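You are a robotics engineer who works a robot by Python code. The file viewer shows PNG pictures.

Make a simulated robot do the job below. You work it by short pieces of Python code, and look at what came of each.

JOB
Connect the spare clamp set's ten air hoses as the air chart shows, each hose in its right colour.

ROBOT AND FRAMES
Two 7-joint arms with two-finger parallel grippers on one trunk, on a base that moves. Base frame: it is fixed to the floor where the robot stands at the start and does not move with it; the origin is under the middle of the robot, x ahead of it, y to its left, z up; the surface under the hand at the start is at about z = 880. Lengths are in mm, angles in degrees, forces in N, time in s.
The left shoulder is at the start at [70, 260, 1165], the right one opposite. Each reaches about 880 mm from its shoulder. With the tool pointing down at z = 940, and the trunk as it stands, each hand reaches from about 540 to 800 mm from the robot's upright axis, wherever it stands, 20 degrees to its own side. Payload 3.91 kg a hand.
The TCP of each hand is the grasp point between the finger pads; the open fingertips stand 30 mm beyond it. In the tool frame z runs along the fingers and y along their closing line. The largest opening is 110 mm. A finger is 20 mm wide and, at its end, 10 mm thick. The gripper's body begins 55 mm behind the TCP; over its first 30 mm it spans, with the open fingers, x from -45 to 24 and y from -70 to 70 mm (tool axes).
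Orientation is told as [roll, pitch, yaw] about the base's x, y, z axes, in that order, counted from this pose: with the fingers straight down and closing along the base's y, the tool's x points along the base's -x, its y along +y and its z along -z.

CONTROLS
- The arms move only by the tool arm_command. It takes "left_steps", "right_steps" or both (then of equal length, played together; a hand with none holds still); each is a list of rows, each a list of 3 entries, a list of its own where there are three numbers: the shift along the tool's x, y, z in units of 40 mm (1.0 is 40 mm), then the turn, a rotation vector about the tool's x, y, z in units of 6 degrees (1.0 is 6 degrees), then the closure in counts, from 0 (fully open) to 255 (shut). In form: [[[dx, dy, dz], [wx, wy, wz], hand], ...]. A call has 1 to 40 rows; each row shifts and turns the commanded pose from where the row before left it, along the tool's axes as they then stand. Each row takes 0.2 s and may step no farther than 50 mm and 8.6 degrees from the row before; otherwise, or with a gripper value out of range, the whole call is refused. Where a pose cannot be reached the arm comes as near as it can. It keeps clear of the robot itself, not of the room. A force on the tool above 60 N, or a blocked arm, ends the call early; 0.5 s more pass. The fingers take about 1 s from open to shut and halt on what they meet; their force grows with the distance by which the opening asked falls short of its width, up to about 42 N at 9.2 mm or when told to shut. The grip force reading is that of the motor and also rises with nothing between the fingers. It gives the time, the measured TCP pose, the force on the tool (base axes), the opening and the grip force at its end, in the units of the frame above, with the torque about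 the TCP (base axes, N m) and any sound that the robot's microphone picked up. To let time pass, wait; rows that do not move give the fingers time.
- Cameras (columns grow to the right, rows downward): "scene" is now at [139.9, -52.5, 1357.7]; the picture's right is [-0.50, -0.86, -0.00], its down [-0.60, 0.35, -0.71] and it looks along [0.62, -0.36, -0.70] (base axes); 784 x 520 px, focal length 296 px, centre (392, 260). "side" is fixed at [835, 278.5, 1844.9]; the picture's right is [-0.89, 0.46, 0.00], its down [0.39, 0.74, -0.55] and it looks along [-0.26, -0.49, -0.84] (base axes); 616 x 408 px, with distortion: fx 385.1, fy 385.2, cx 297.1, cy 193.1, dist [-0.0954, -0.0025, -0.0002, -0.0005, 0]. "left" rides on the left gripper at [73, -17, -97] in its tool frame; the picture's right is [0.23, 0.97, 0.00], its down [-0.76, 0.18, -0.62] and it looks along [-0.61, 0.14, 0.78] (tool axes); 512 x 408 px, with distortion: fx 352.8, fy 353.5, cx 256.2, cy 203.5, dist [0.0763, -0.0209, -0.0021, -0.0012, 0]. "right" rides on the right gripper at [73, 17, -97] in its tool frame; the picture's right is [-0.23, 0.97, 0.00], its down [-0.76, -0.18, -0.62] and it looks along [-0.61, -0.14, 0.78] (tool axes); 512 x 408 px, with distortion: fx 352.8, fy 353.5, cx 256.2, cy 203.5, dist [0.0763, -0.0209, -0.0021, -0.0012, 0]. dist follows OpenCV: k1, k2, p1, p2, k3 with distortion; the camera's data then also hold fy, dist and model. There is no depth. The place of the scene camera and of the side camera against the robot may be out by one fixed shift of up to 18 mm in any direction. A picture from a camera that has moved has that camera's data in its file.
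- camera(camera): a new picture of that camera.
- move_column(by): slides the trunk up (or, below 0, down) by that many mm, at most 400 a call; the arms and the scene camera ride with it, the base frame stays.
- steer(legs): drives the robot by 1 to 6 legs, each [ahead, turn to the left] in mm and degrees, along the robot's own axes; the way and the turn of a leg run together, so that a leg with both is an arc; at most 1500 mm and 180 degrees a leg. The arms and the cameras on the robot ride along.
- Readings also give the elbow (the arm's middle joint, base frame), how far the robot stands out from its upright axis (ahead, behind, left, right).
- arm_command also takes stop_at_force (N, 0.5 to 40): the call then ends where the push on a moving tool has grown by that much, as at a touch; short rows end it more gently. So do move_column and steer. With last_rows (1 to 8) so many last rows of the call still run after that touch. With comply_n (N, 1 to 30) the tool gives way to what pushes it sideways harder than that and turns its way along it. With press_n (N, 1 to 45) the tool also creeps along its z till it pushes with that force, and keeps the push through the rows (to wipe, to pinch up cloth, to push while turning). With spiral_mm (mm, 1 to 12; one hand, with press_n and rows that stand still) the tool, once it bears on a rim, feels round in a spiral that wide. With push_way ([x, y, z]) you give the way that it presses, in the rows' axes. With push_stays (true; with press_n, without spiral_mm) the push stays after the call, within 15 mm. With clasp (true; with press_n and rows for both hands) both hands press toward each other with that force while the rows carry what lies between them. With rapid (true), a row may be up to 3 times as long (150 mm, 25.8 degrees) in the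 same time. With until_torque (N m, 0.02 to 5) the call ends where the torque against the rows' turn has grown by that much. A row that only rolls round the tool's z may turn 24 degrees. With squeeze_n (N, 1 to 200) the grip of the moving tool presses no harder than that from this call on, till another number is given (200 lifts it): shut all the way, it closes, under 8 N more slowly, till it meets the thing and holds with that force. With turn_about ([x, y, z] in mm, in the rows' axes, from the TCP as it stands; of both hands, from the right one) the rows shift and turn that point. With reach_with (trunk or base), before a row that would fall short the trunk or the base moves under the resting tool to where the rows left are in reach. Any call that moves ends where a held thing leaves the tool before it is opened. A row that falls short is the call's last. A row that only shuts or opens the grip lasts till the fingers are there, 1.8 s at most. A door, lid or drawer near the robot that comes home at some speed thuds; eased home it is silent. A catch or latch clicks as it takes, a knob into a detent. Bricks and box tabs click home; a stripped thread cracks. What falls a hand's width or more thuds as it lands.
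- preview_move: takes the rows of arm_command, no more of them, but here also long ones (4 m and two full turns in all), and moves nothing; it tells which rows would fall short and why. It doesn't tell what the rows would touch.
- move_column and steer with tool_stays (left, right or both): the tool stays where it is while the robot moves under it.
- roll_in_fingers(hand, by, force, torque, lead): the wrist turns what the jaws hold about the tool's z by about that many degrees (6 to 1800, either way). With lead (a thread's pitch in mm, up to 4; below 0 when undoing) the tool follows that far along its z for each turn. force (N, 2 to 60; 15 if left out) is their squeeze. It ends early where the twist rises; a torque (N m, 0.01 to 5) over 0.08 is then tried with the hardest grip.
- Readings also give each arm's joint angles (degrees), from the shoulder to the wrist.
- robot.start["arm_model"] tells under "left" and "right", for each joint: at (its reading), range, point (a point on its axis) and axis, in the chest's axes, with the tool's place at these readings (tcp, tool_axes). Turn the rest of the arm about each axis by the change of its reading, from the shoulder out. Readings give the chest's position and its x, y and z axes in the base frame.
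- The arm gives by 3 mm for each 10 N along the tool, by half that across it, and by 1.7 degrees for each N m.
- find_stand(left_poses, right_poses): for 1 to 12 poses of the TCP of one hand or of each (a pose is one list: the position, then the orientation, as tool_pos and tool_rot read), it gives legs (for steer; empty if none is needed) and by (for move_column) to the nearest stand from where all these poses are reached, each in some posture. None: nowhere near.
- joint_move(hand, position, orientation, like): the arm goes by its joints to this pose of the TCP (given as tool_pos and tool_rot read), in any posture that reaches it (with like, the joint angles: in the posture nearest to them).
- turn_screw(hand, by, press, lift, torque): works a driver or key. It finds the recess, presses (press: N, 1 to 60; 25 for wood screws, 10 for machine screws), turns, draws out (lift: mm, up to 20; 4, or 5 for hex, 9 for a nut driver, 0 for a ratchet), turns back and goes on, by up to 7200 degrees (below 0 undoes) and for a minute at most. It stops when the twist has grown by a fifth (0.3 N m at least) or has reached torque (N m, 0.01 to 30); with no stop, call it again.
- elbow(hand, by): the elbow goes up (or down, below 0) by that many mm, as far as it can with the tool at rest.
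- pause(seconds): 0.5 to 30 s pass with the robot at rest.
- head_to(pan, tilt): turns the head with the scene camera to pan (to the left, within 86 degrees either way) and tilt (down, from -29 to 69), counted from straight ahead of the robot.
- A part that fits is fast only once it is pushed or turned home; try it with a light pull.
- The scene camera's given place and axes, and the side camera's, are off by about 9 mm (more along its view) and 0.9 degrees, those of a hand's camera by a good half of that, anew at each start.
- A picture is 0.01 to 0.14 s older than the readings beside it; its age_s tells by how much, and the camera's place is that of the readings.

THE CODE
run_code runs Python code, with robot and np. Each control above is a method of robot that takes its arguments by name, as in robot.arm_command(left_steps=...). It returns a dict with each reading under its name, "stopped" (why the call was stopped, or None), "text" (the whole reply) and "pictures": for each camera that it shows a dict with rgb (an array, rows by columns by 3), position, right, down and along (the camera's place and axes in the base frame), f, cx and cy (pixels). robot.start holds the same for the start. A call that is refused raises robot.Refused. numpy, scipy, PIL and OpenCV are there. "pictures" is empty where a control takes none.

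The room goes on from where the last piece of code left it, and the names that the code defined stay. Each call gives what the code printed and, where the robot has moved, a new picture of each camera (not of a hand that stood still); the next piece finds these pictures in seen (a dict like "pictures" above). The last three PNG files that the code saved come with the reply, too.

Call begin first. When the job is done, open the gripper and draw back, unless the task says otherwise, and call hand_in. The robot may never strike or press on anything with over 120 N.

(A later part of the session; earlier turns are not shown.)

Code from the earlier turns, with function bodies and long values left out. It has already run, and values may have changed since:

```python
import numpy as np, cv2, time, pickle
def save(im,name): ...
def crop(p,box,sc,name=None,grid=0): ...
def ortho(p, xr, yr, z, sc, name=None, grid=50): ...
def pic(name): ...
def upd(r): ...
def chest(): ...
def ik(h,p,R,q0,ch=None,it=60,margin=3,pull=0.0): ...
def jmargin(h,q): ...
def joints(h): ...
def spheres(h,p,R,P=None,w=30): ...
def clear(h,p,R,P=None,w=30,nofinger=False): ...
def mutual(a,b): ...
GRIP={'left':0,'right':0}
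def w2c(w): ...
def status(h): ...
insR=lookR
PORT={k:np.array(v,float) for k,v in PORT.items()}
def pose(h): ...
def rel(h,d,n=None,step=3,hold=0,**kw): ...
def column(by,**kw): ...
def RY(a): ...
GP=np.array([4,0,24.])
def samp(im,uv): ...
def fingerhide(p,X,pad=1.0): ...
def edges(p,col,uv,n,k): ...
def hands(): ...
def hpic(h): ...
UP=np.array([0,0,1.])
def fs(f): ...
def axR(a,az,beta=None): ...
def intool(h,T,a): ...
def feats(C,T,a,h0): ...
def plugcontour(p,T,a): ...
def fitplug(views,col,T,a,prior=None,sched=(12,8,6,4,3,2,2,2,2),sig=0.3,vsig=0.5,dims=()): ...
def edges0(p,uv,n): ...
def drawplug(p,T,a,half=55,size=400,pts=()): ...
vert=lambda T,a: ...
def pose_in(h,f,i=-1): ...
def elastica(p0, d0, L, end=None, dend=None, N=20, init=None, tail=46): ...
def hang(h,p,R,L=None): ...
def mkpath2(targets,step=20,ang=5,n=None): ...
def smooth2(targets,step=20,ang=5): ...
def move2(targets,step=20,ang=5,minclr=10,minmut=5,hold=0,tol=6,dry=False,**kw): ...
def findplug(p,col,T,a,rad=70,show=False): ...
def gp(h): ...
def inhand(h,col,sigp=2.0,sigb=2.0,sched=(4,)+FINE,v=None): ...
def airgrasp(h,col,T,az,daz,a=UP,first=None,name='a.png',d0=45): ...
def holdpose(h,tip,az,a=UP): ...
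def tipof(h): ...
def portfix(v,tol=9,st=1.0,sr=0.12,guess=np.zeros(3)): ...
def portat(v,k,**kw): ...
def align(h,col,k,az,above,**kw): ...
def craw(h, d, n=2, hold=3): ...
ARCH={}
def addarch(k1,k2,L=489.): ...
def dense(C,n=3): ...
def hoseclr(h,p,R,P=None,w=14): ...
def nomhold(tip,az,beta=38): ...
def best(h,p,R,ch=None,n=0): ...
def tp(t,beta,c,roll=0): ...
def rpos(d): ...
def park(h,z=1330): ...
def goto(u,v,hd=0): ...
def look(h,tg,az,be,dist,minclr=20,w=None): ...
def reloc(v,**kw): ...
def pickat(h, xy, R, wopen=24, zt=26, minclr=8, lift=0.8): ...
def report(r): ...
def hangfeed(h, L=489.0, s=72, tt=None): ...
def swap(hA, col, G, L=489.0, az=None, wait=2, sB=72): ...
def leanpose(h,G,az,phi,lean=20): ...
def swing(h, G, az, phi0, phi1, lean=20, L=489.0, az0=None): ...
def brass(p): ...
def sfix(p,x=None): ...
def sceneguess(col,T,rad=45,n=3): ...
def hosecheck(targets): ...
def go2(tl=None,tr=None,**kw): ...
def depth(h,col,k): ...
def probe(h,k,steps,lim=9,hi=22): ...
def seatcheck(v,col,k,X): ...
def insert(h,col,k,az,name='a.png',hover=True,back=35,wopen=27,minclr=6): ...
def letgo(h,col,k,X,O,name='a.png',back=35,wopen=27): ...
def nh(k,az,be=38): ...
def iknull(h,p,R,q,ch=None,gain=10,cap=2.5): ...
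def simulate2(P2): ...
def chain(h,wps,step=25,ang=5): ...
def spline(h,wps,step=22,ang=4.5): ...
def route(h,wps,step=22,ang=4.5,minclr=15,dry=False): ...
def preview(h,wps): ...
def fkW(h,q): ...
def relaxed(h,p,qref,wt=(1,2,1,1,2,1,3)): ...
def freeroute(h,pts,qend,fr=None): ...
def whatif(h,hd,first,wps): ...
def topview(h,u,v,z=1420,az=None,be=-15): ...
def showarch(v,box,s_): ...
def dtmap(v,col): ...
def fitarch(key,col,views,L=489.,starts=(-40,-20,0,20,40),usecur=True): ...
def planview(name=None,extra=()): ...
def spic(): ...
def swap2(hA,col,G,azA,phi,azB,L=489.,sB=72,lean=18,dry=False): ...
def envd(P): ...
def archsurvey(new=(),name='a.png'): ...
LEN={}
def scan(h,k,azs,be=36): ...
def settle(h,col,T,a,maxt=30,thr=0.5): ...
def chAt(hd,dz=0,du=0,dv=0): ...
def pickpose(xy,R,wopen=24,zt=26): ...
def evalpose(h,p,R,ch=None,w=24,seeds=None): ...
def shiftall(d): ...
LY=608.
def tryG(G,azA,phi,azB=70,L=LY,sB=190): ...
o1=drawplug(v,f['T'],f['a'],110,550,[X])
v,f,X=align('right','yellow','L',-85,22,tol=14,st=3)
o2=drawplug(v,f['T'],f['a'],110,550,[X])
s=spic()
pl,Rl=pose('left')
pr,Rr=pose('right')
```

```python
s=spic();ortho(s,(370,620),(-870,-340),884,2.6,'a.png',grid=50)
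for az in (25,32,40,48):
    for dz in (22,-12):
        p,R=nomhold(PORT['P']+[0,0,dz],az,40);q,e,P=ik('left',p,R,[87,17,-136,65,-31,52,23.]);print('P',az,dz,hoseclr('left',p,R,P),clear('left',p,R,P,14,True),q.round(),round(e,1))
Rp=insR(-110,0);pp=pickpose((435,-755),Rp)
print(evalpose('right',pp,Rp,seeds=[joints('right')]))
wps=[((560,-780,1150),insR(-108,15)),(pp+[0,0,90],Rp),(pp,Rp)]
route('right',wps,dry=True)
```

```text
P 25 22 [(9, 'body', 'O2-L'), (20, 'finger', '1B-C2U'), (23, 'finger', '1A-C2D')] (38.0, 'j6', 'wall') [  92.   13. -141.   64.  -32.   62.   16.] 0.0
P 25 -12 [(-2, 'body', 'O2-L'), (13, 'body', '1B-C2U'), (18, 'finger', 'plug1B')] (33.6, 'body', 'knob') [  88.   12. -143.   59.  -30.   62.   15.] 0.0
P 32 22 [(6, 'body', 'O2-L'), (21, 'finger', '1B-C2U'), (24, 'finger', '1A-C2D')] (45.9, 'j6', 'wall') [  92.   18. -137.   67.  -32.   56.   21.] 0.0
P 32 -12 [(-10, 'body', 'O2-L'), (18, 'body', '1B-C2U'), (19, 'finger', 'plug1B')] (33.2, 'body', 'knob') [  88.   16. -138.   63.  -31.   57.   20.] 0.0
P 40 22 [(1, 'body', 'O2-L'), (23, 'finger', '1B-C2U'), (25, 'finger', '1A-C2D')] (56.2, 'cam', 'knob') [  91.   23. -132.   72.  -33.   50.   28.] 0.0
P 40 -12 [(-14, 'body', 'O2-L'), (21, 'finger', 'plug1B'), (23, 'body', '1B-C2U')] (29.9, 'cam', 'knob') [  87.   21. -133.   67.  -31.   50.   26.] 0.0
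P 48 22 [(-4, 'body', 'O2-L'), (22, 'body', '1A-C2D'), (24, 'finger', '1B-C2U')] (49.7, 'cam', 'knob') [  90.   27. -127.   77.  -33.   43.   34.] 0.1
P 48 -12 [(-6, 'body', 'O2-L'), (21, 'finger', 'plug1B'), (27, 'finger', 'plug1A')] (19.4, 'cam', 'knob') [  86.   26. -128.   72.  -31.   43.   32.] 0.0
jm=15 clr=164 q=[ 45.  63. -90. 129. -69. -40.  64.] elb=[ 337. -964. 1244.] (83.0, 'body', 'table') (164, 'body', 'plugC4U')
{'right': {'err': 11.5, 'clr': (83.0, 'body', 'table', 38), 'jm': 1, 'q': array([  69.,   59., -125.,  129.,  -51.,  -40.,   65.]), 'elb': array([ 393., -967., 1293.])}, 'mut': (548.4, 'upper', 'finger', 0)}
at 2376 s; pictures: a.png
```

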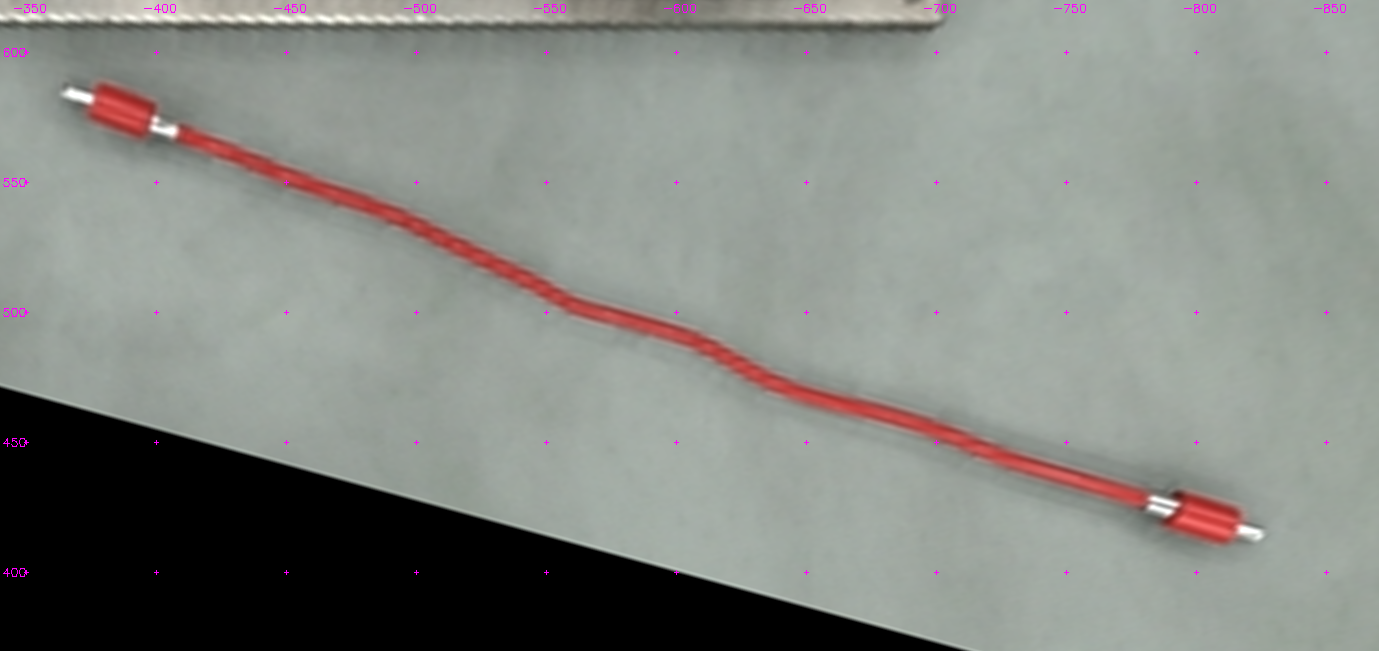

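```python
column(42);print(chest()[0])
for be in (5,12):
    Rp=insR(-106,be);pp=pickpose((437,-748),Rp)
    wps=[((590,-800,1170),insR(-104,25)),((480,-775,1030),insR(-106,be+6)),(pp+[0,0,55],Rp),(pp,Rp)]
    route('right',wps,dry=True)
```

```text
[ 273.41 -346.54 1426.9 ]
{'right': {'err': 0.3, 'clr': (82.5, 'body', 'table', 41), 'jm': 11, 'q': array([  55.,   63., -112.,  122.,  -42.,  -36.,   45.]), 'elb': array([ 350., -967., 1302.])}, 'mut': (550.3, 'upper', 'finger', 0)}
{'right': {'err': 0.3, 'clr': (80.7, 'body', 'table', 41), 'jm': 14, 'q': array([  54.,   67., -112.,  120.,  -33.,  -28.,   36.]), 'elb': array([ 325., -975., 1314.])}, 'mut': (550.3, 'upper', 'finger', 0)}
at 2377 s; pictures: scene, right, left, side
```

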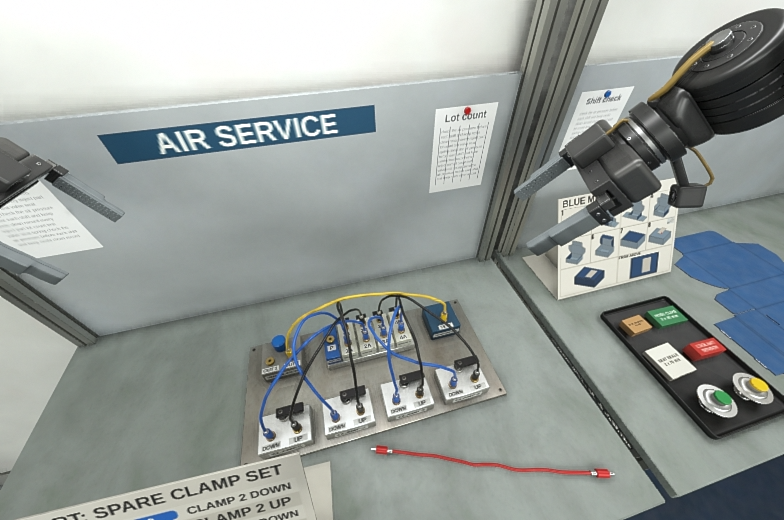

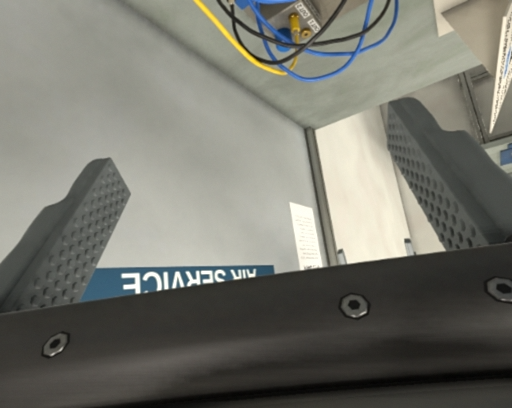

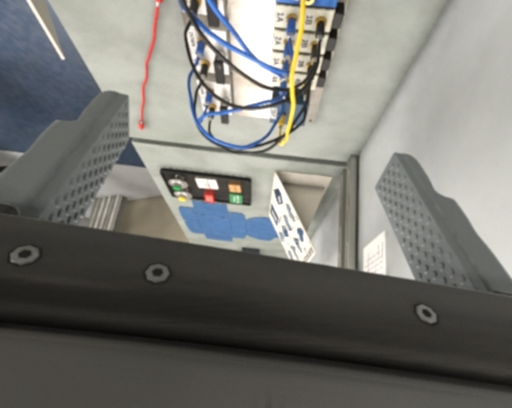

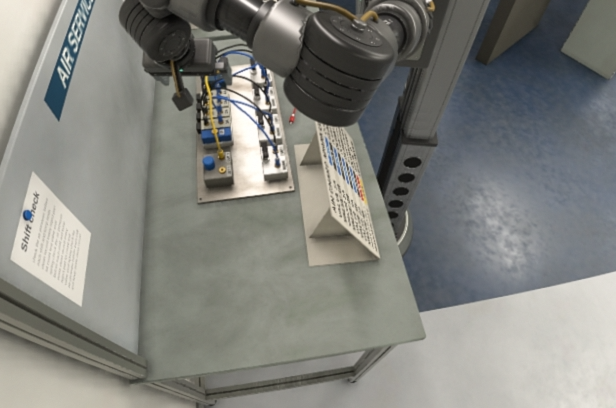

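```python
Rp=insR(-106,-2);pp=pickpose((437,-748),Rp);GRIP['right']=w2c(50)
wps=[((590,-800,1170),insR(-104,25)),((480,-785,1030),insR(-106,10)),(pp+[-6,-20,60],Rp)]
route('right',wps,dry=True);route('right',wps)
rel('right',(0,0,0),hold=2);v=hpic('right');ortho(v,(390,490),(-840,-680),884,5,'a.png',grid=20);print(status('right'))
```

```text
{'right': {'err': 0.3, 'clr': (142.2, 'body', 'table', 38), 'jm': 12, 'q': array([  67.,   62., -117.,  132.,  -61.,  -39.,   65.]), 'elb': array([ 375., -971., 1336.])}, 'mut': (550.3, 'upper', 'finger', 0)}
right: p=[ 431.4 -766.5  970.5] z=[-0.01 -0.03 -1.  ] x=[-0.28 -0.96  0.03] F=[0.  0.5 0.4] w=50.4 gf=0.1 q=[  70.   60. -122.  132.  -57.  -40.   65.] elb=[ 381. -969. 1342.] clr=(142.4, 'body', 'table')
at 2386 s; pictures: scene, right, side, a.png
```

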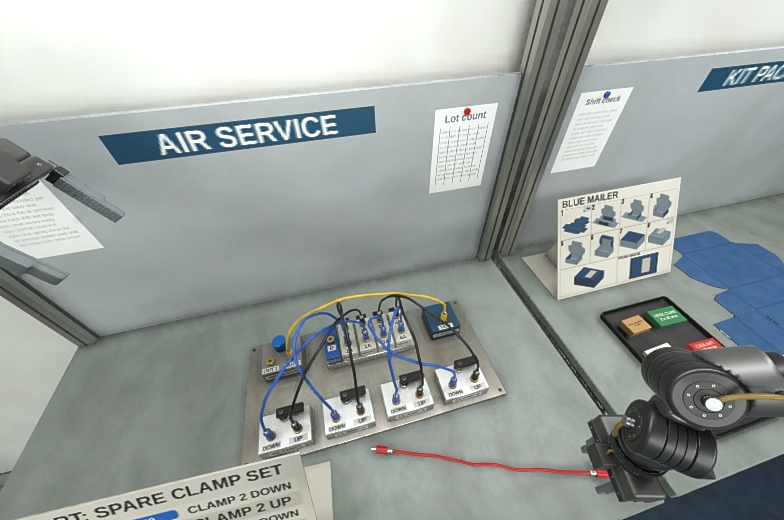

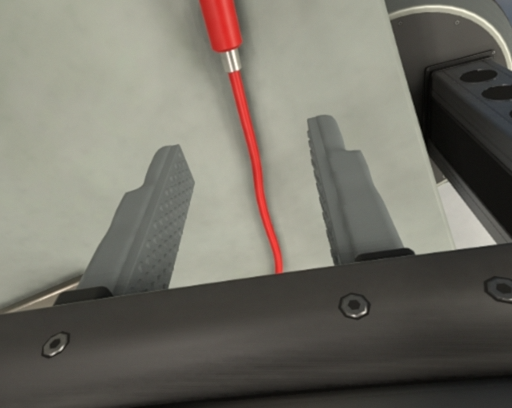

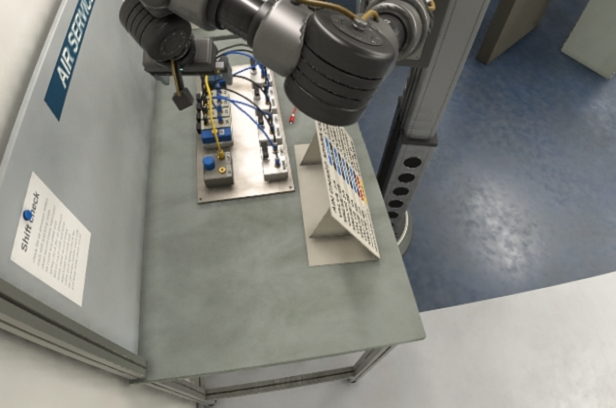

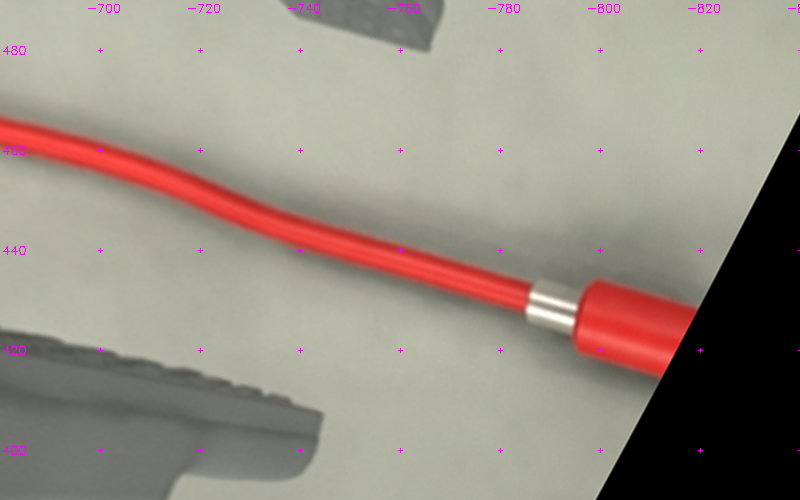

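```python
Rp=insR(-105.6,-2)
v=pickat('right',(440.8,-750),Rp,wopen=24,lift=0.6)
v2=hpic('right');save(np.hstack([crop(v,(130,0,380,250),2.3),crop(v2,(130,0,380,250),2.3)]),'a.png')
HR=((775,-600,1570),RY(-8)@insR(-84,20))
wps=[((470,-785,990),insR(-104,4)),((560,-835,1180),insR(-100,10)),((630,-850,1400),RY(-6)@insR(-95,16)),((700,-770,1550),RY(-8)@insR(-90,20)),HR]
route('right',wps,dry=True);preview('right',wps)
```

```text
touch at [ 0.9  2.1 -0.1]
right: p=[ 442.  -747.1  910.8] z=[-0.01 -0.03 -1.  ] x=[-0.27 -0.96  0.03] F=[-0.1 -0.   1.2] w=5.0 gf=41.9 q=[  63.   54. -123.  122.  -49.  -42.   60.] elb=[ 408. -952. 1301.] clr=(82.6, 'body', 'table')
{'right': {'err': 0.3, 'clr': (83.1, 'body', 'table', 0), 'jm': 2, 'q': array([ 146.,   10., -129.,   67.,  -63.,   72.,   44.]), 'elb': array([ 484., -712., 1731.])}, 'mut': (500.4, 'upper', 'upper', 64)}
18 every row is in reach
at 2394 s; pictures: scene, right, side, a.png
```

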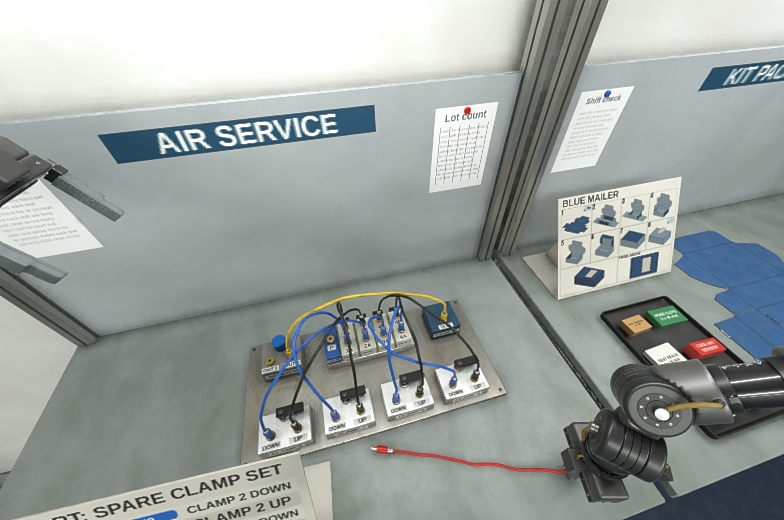

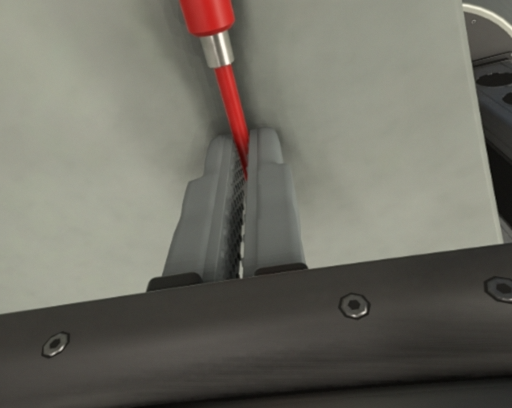

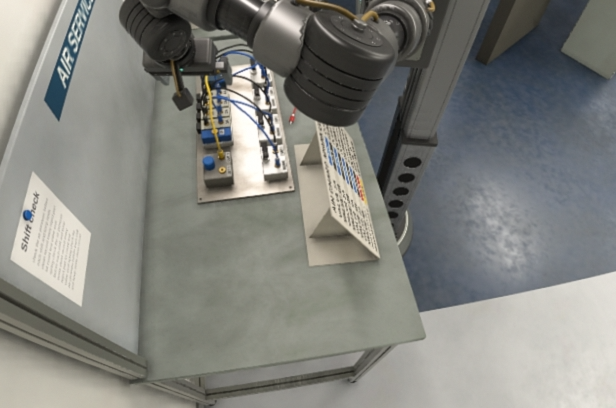

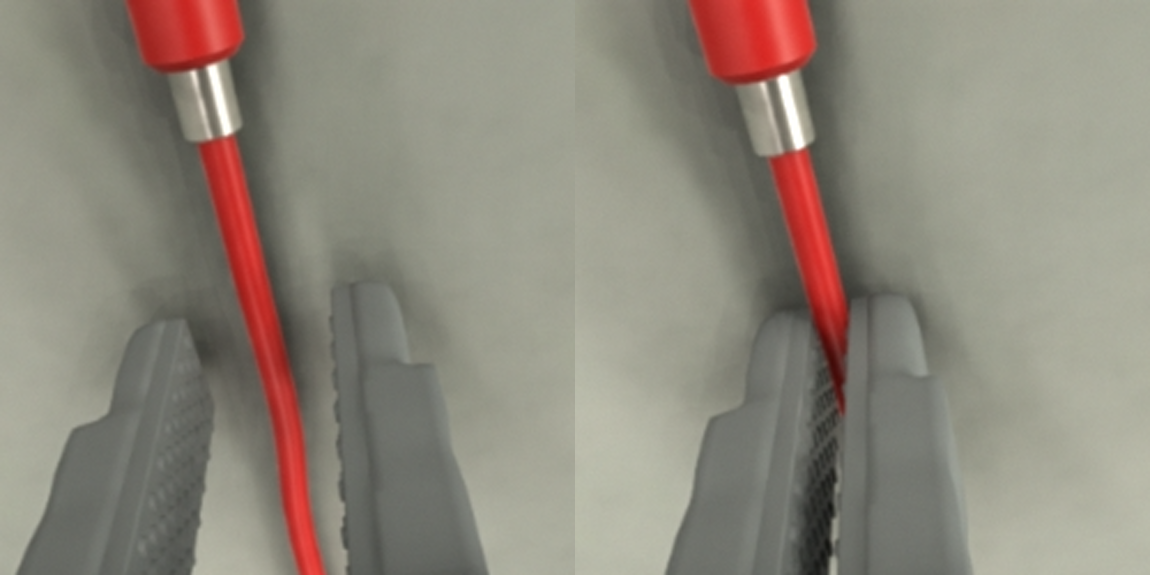

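```python
route('right',wps[:4]);print(status('right'),hangfeed('right',s=86))
```

```text
right: p=[ 700.4 -769.7 1549.9] z=[ 0.13  0.34 -0.93] x=[ 0.05 -0.94 -0.34] F=[-0.3  0.2 -0.8] w=5.0 gf=41.9 q=[ 152.   28. -137.   76.  -77.   68.   25.] elb=[ 413. -817. 1717.] clr=(107.1, 'j5', 'lamp') [ 698.35 -651.78 1185.24]
at 2406 s; pictures: scene, right, side
```

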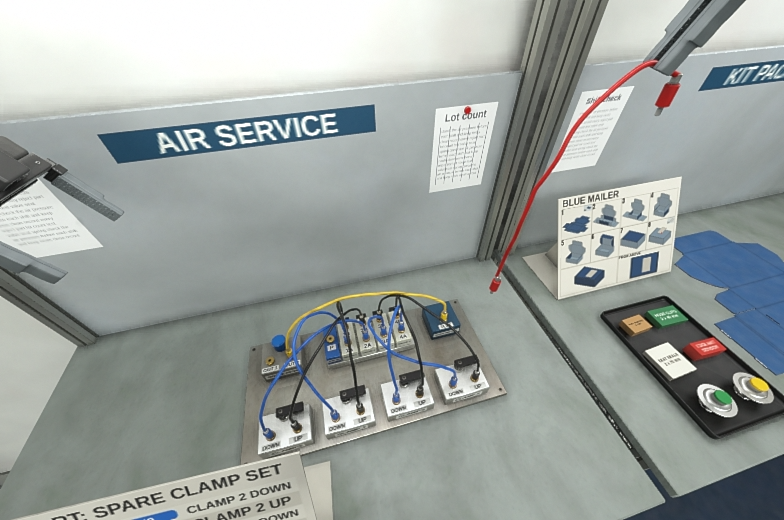

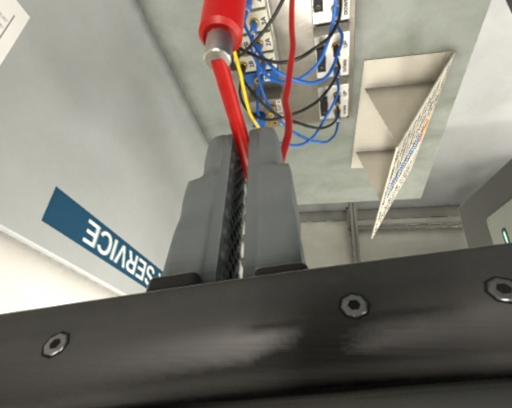

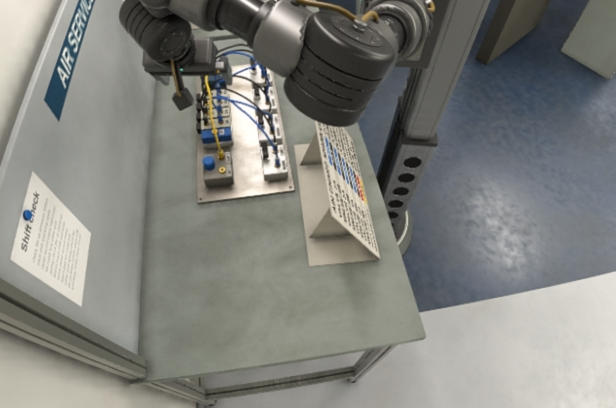

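```python
HR=((785,-560,1570),RY(-8)@insR(-76,20))
route('right',[HR],dry=True);route('right',[HR])
upd(robot.pause(seconds=15))
Tg=hangfeed('right',s=86)+[0,-8,-10];T,s=sceneguess('red',Tg,rad=25);print(T,Tg)
save(drawplug(s,T,UP,50,500),'b.png')
GRIP['left']=w2c(60)
R=axR(UP,88,45);go2((T+24*UP-R@GP-R[:,2]*65+[0,60,20],R),None)
airgrasp('left','red',T,58,30,d0=65)
```

```text
{'right': {'err': 0.2, 'clr': (102.8, 'j5', 'lamp', 12), 'jm': 9, 'q': array([ 146.,    3., -132.,   62.,  -61.,   78.,   39.]), 'elb': array([ 500., -671., 1729.])}, 'mut': (476.5, 'body', 'finger', 17)}
  scene guess [[754.1, -449.6, 1193.3, 0.8], [751.4, -450.7, 1193.3, 0.7], [749.1, -450.2, 1193.3, 0.8]]
[ 751.36 -450.17 1193.25] [ 755.09 -455.62 1193.25]
  hose clr left ((164, 'finger', '1B-C2U'), 44) / 47
  settled 2s spread 0.46 score 1.16 T=[ 760.6 -458.6 1186.4] a=[ 0.03 -0.07  1.  ] n=[61] med=0.09 inl=0.92
  settled 11s spread 0.10 score 1.16 T=[ 758.5 -457.  1187.2] a=[ 0.03 -0.06  1.  ] n=[63] med=0.08 inl=0.98
  2 views T=[ 759.6 -456.5 1187.8] a=[ 0.03 -0.04  1.  ] n=[60, 63] med=0.1 inl=0.97 0.7
  3 views T=[ 759.7 -456.2 1188.2] a=[ 0.03 -0.04  1.  ] n=[60, 63, 61] med=0.11 inl=0.97 0.7
  in tool: centre [ 4.45  1.52 22.92] beta 37.8 ay -0.002
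  inhand left: centre [ 3.74  1.03 24.15] beta 38.0 ay 0.003 tip [18.53  0.95 43.05] n=[40] med=0.1 inl=0.97
left: p=[ 766.8 -447.9 1234.2] z=[-0.35 -0.49 -0.8 ] x=[ 0.4   0.69 -0.6 ] F=[-0.3 -0.1  0.9] w=13.3 gf=42.1 q=[ 108.   21. -116.   98.  -33.   31.   74.] elb=[ 774.  -93. 1523.] clr=(156.7, 'j6', 'wall')
at 2460 s; pictures: scene, right, left, side, b.png, a.png
```

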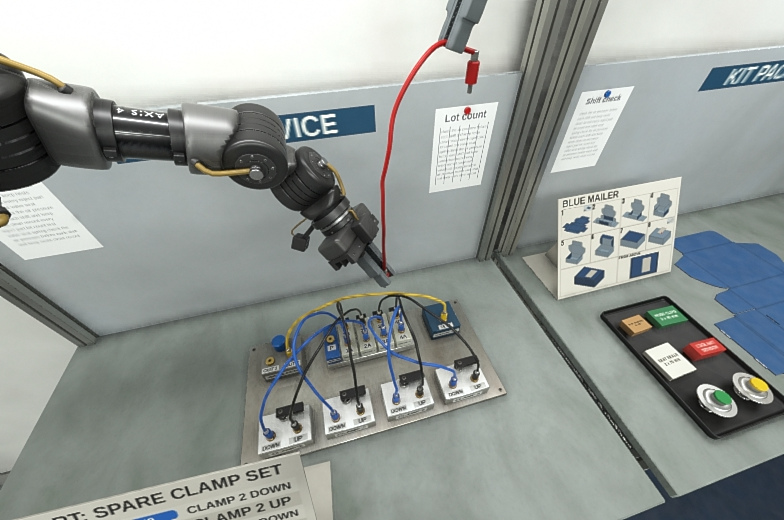

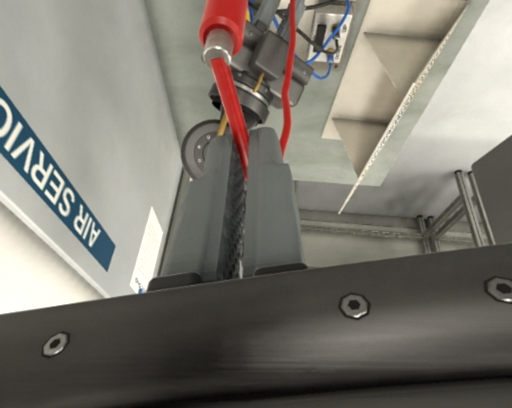

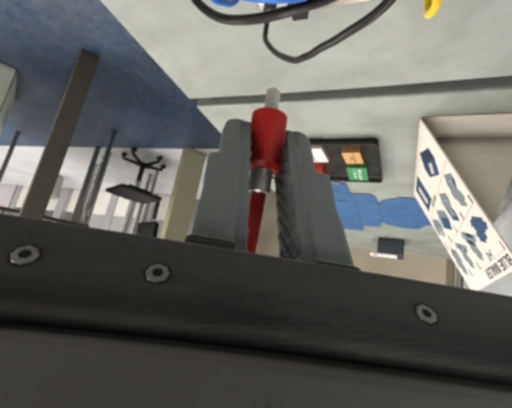

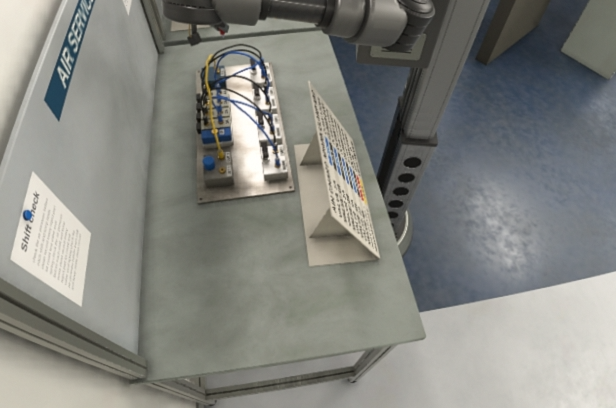

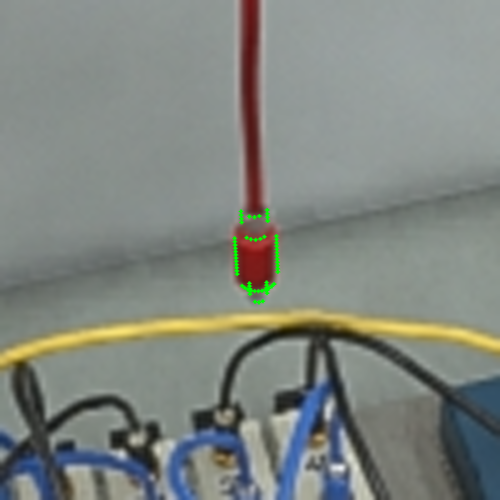

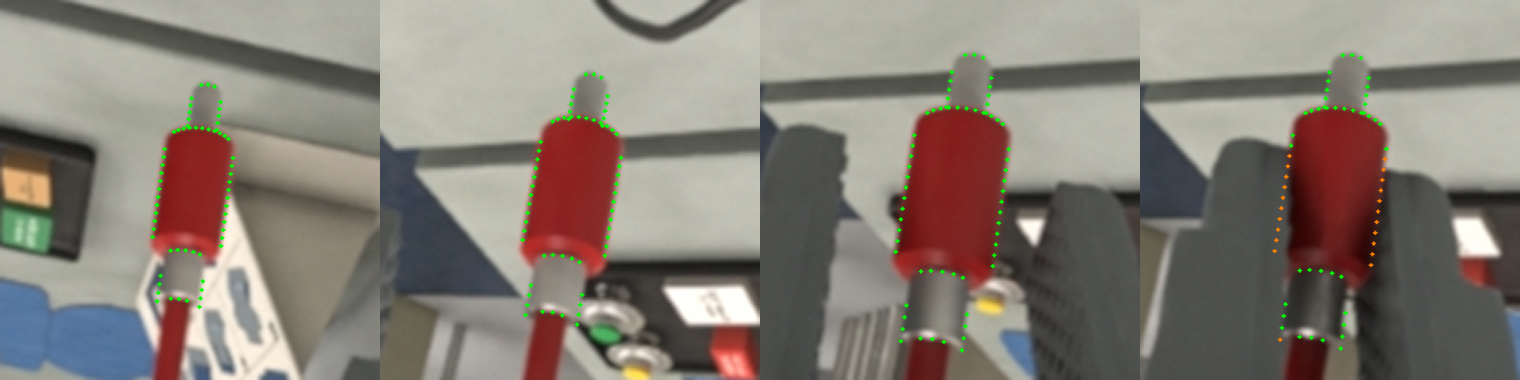

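```python
def rp(g,az,be):
    R=insR(az,be);return np.array(g,float)-R@[0,0,26],R
go2(holdpose('left',[800,-300,1165],82),rp((788,-455,1430),-84,30))
go2(holdpose('left',[814,-178,1080],104),rp((788,-345,1330),-92,42))
go2(holdpose('left',PORT['O1']+[0,0,22],108),rp((788,-322,1232),-96,50),step=12,hold=2)
v,f,X=align('left','red','O1',108,22,tol=14,st=3)
save(drawplug(v,f['T'],f['a'],110,600,[X]),'a.png')
s=spic();crop(s,(150,150,480,440),3.2,'b.png');print(status('left'));print(status('right'))
```

```text
hose clr left ((70, 'finger', '1A-C2D'), 26) / 29
  hose clr right ((299, 'finger', '4A-C3D'), 27) / 29
  hose clr left ((46, 'finger', '1A-C2D'), 10) / 26
  hose clr right ((204, 'finger', '1B-C2U'), 24) / 26
  hose clr left ((35, 'finger', 'plugO2'), 20) / 21
  hose clr right ((107, 'cam', '4A-C3D'), 19) / 21
  inhand left: centre [ 3.73  1.06 24.2 ] beta 38.0 ay 0.002 tip [18.51  1.   43.11] n=[33] med=0.09 inl=1.0
  port O1: shift [ 0.12  1.17 -1.26] from ['O1'] err [0.]
  tip-port [ 0.01 -1.19 23.75] tilt [-0.   0.1]
left: p=[ 809.2 -164.7 1011.3] z=[ 0.19 -0.59 -0.79] x=[-0.24  0.75 -0.62] F=[-1.1  0.6  0.2] w=13.3 gf=42.1 q=[  80.   61. -124.  108.  -14.   -3.   67.] elb=[ 672.  154. 1373.] clr=(101.9, 'body', 'levers')
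right: p=[ 785.9 -341.4 1248.9] z=[ 0.08  0.76 -0.64] x=[-0.07 -0.64 -0.77] F=[ 0.   0.  -0.8] w=5.0 gf=41.9 q=[ 90.  10. -91.  93. -40.  12.  80.] elb=[ 631. -745. 1424.] clr=(189.7, 'body', 'wall')
at 2475 s; pictures: scene, right, left, side, a.png, b.png
```

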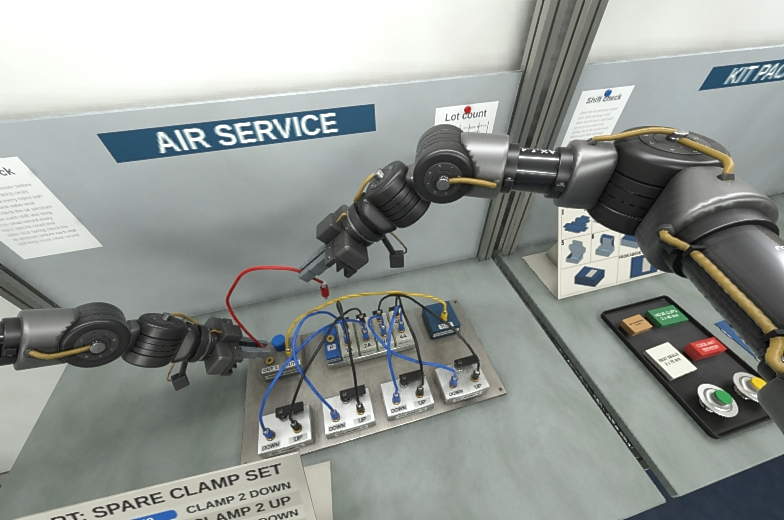

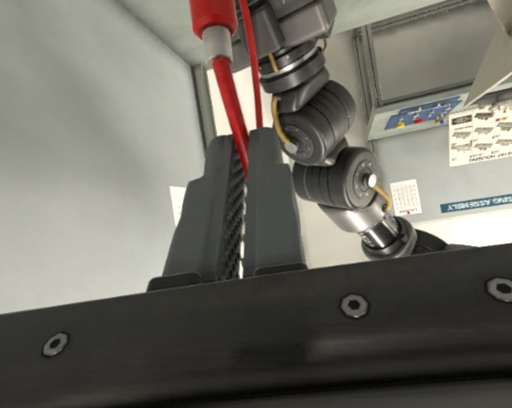

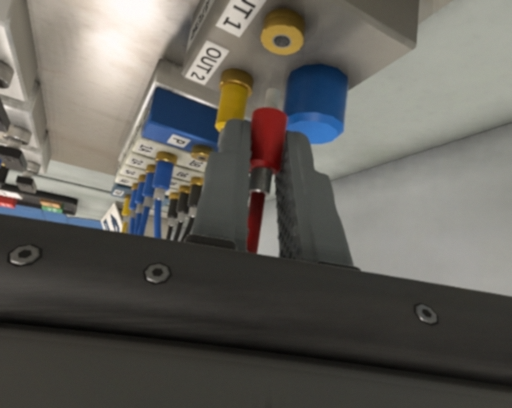

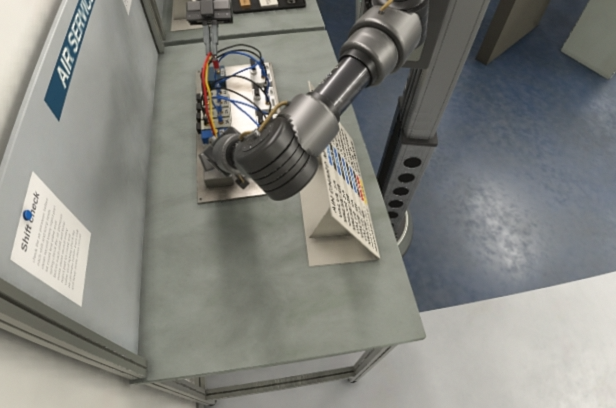

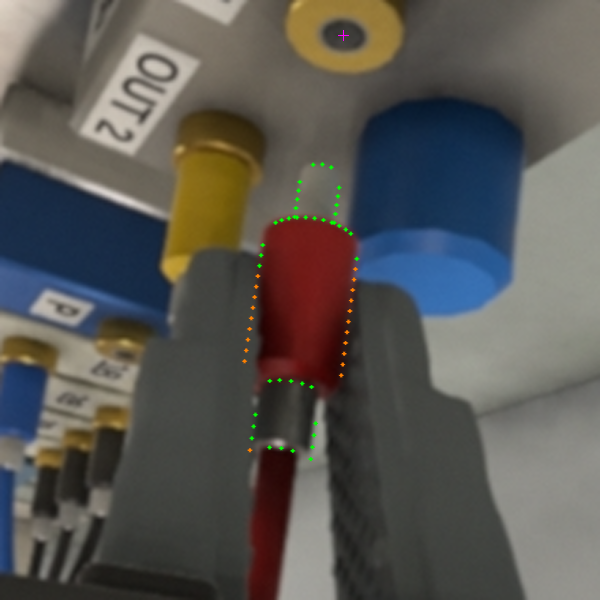

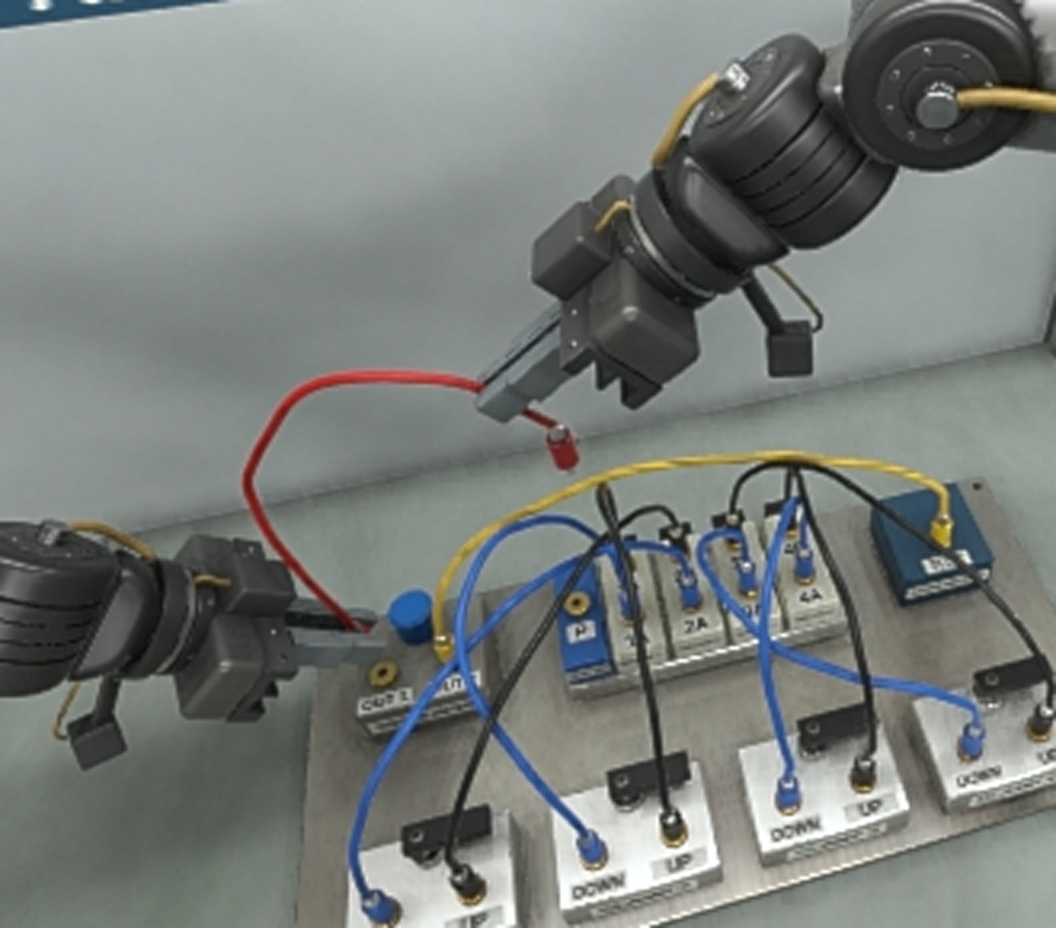

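```python
insert('left','red','O1',108,hover=False,wopen=24)
p,R=pose('left');go2((p-R[:,2]*70+[-10,20,0],R),None,step=12)
print(status('left'));print(status('right'))
s=spic();crop(s,(150,150,480,440),3.2,'b.png');
```

```text
inhand left: centre [ 3.73  1.07 24.22] beta 38.0 ay 0.002 tip [18.51  1.03 43.12] n=[33] med=0.1 inl=1.0
  port O1: shift [ 0.09  1.08 -1.18] from ['O1'] err [0.]
  tip-port [ 0.07 -1.1  23.66] tilt [-0.1  0.1]
  inhand left: centre [ 3.72  1.06 24.2 ] beta 38.1 ay 0.001 tip [18.53  1.03 43.08] n=[40] med=0.14 inl=1.0
  port O1: shift [ 1.57  1.39 -0.96] from ['O1'] err [0.]
  tip-port [-1.5  -0.28  6.79] tilt [ 0.  -0.1]
   >> ['heard: snap']
   in:2.4/3N push:5.7/6N push:8.8/10N push:11.2/9N push:13.0/12N push:13.1/17N push:13.1/21N ease:13.0/3N [-1.5 -0.6  2.6]
  seated O1 red
  hose clr left ((15, 'finger', 'plugO1'), 0) / 16
left: p=[ 780.6  -81.9 1058.1] z=[ 0.19 -0.59 -0.79] x=[-0.24  0.75 -0.62] F=[ 0.2 -0.9 -0.5] w=24.3 gf=0.3 q=[  83.   78. -119.  114.  -23.    3.   60.] elb=[ 591.  213. 1400.] clr=(125.4, 'body', 'chart')
right: p=[ 785.9 -341.4 1248.9] z=[ 0.08  0.76 -0.64] x=[-0.07 -0.64 -0.77] F=[-0.6 -0.4 -0.7] w=5.0 gf=42.3 q=[ 90.  10. -91.  93. -40.  12.  80.] elb=[ 632. -745. 1428.] clr=(189.7, 'body', 'wall')
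at 2497 s; pictures: scene, left, side, a.png, b.png
```

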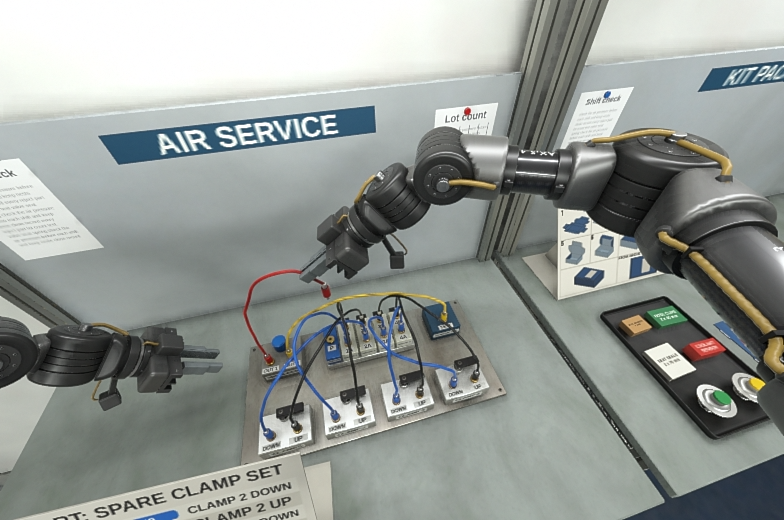

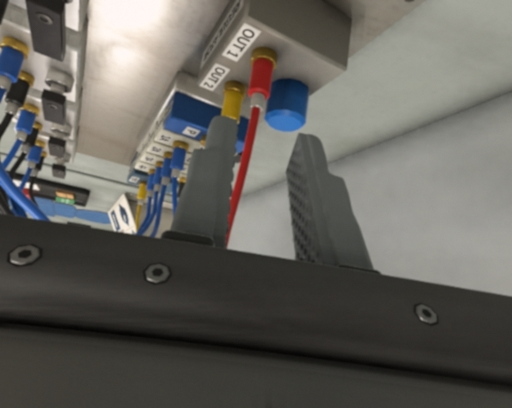

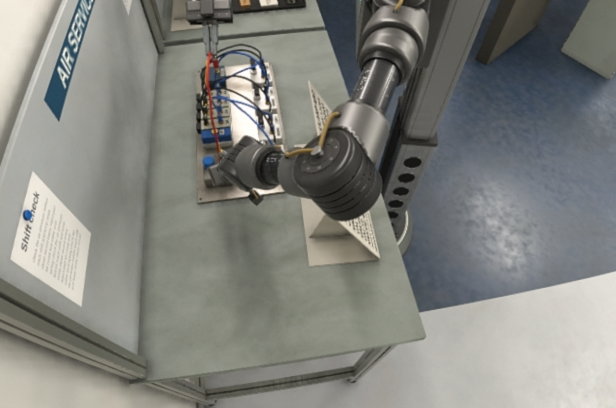

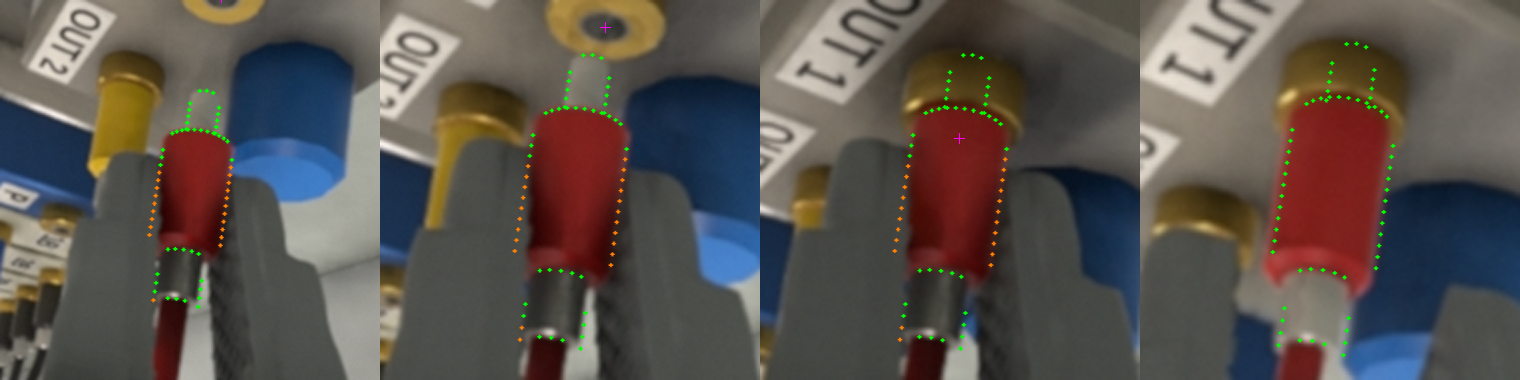

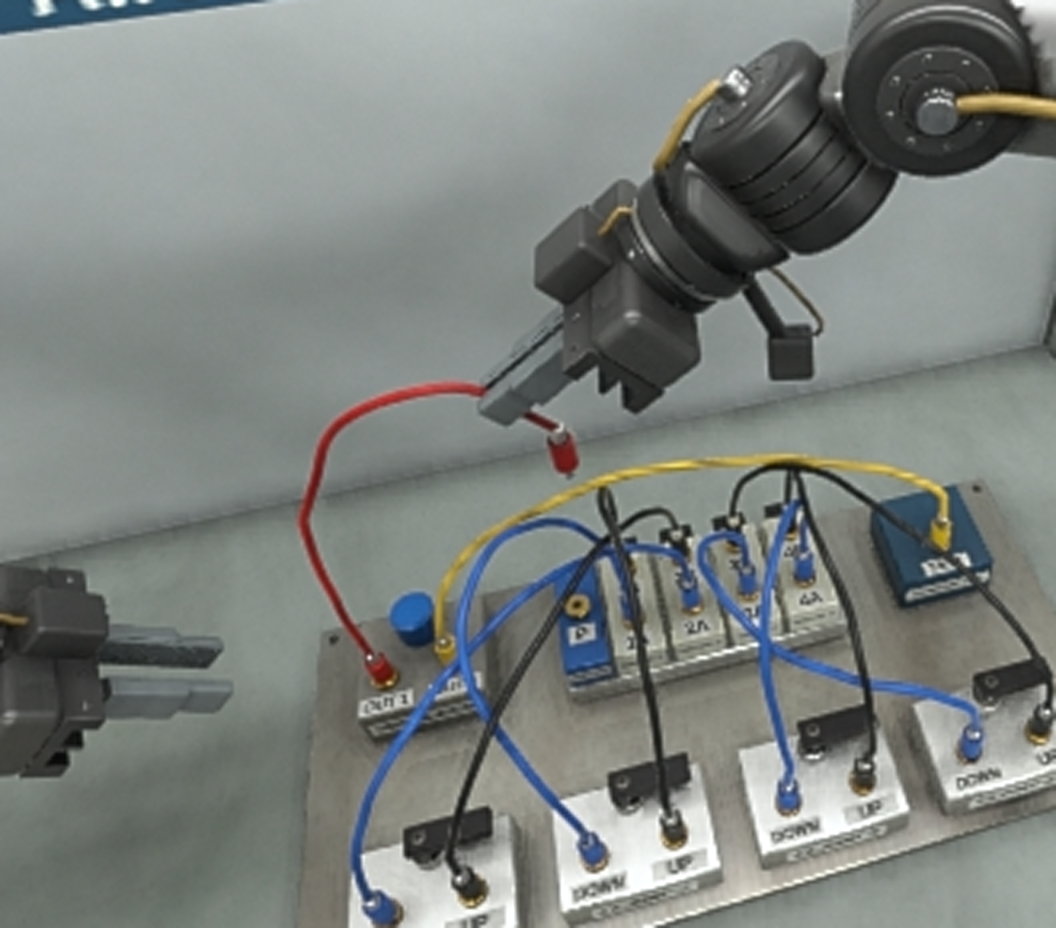

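```python
Tt=np.array([81.,0,49]);at=-np.array([np.cos(np.radians(25)),0,np.sin(np.radians(25))])
p,R=pose('right');s=spic();vr=hpic('right');sd=pic('side')
save(np.hstack([drawplug(s,p+R@Tt,R@at,40,500),drawplug(vr,p+R@Tt,R@at,130,500)]),'a.png')
def present(g,azR,beR,azL,beL=42):
    pr,Rr=rp(g,azR,beR);T=pr+Rr@Tt;a=Rr@at
    C,u=elastica(PORT['O1']+[0,0,34],UP,347.,np.array(g,float)-10*Rr[:,0],Rr[:,0]);A=dense(C)
    qr,er,Pr=ik('right',pr,Rr,joints('right'),margin=1)
    out=[]
    for az,d0,w,be in ((azL,0,32,beL),(azL,35,60,beL),(azL+20,65,60,45),(azL-25,65,60,45)):
        R=axR(a,az,be);p=T+24*a-R@GP-R[:,2]*d0;q,e,P=ik('left',p,R,[102,21,-98,112,-57,-19,122.],margin=1)
        S_=spheres('left',p,R,P,w);d=np.linalg.norm(S_[0][:,None]-A[None],axis=2).min(1)-S_[1]-3
        out.append(f"   az{az} d{d0}: jm{jmargin('left',q).min():.0f} e{e:.0f} red {d.min():.0f}/{S_[2][d.argmin()]} mut {mutual(S_,spheres('right',pr,Rr,Pr,5))} {hoseclr('left',p,R,P,w)[0]}")
    print(g,azR,beR,'T',T.round(),'a',a.round(2),'right jm',jmargin('right',qr).min().round(),round(er),'tipclr',min(round(np.linalg.norm(dense(B_)-T,axis=1).min()) for B_ in ARCH.values()));print('\n'.join(out))
present((790,-280,1225),-100,62,125)
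present((770,-250,1225),-120,62,120)
present((760,-220,1225),-130,62,112)
```

```text
(790, -280, 1225) -100 62 T [ 787. -297. 1143.] a [0.01 0.05 1.  ] right jm 33.0 0 tipclr 32
   az125 d0: jm9 e0 red -9/body mut (15.2, 'finger', 'finger') (51, 'finger', '1A-C2D')
   az125 d35: jm4 e0 red 7/finger mut (23.9, 'finger', 'finger') (75, 'finger', '1A-C2D')
   az145 d65: jm1 e40 red 30/finger mut (29.9, 'finger', 'finger') (95, 'finger', '1A-C2D')
   az100 d65: jm15 e0 red -6/finger mut (30.5, 'finger', 'finger') (91, 'finger', '1A-C2D')
(770, -250, 1225) -120 62 T [ 761. -265. 1143.] a [0.03 0.05 1.  ] right jm 29.0 0 tipclr 30
   az120 d0: jm5 e0 red -9/body mut (10.4, 'body', 'body') (47, 'finger', '1A-C2D')
   az120 d35: jm2 e0 red 22/finger mut (13.9, 'body', 'body') (79, 'finger', '1A-C2D')
   az140 d65: jm1 e54 red 37/finger mut (10.6, 'body', 'body') (103, 'finger', '1A-C2D')
   az95 d65: jm15 e0 red -2/finger mut (32.2, 'finger', 'finger') (106, 'finger', '1A-C2D')
(760, -220, 1225) -130 62 T [ 749. -234. 1143.] a [0.03 0.04 1.  ] right jm 21.0 0 tipclr 48
   az112 d0: jm7 e0 red -7/body mut (8.0, 'body', 'body') (57, 'finger', '1A-C2D')
   az112 d35: jm4 e0 red 25/finger mut (11.2, 'body', 'body') (92, 'finger', '1A-C2D')
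   az132 d65: jm1 e44 red 38/finger mut (8.0, 'body', 'body') (115, 'finger', '1A-C2D')
   az87 d65: jm19 e0 red 5/finger mut (32.5, 'finger', 'finger') (124, 'finger', '1A-C2D')
at 2497 s; pictures: a.png
```

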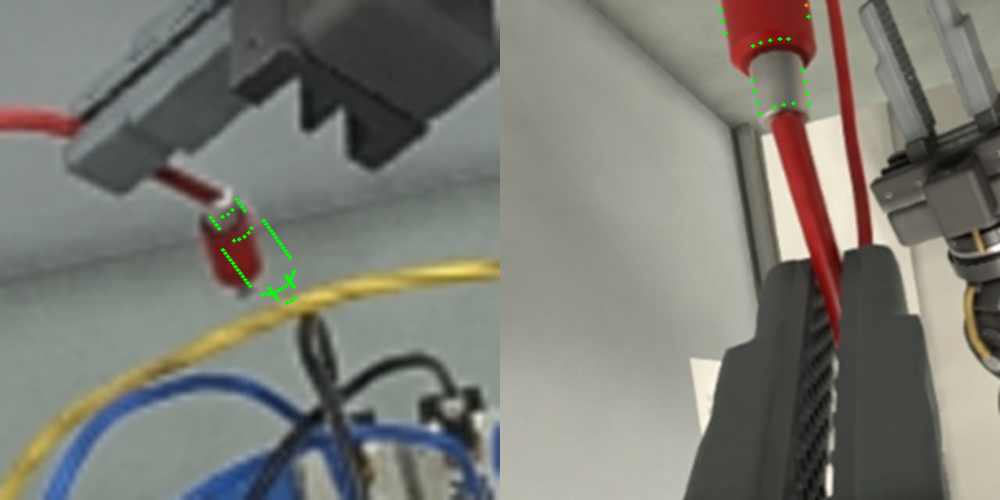

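```python
t1=rp((775,-250,1215),-112,70);t2=rp((765,-215,1205),-122,86)
print(chain('right',[t1,t2]))
go2(((770,20,1200),insR(100,42)),None)
go2(None,t1,step=12);go2(None,t2,step=10,hold=2)
upd(robot.pause(seconds=4))
s=spic();vl=hpic('left');vr=hpic('right');print(status('right'))
crop(s,(130,190,400,440),4,'a.png');
```

```text
{'right': {'err': 0, 'clr': (104.1, 'body', 'chart', 9), 'jm': 29, 'q': array([ 55.,   6., -90., 103.,   8., -24.,  53.]), 'elb': array([ 576., -699., 1209.])}, 'mut': (131.4, 'body', 'finger', 9)}
  hose clr left ((96, 'finger', 'plugO1'), 0) / 30
  hose clr right ((55, 'cam', '1B-C2U'), 14) / 16
  hose clr right ((37, 'cam', '1B-C2U'), 7) / 13
right: p=[ 751.5 -237.2 1206.9] z=[ 0.53  0.85 -0.07] x=[-0.04 -0.06 -1.  ] F=[-0.2 -0.9  0.3] w=4.9 gf=41.9 q=[ 54.   6. -89. 103.   6. -24.  53.] elb=[ 571. -701. 1204.] clr=(104.4, 'body', 'chart')
at 2510 s; pictures: scene, right, left, side, a.png
```

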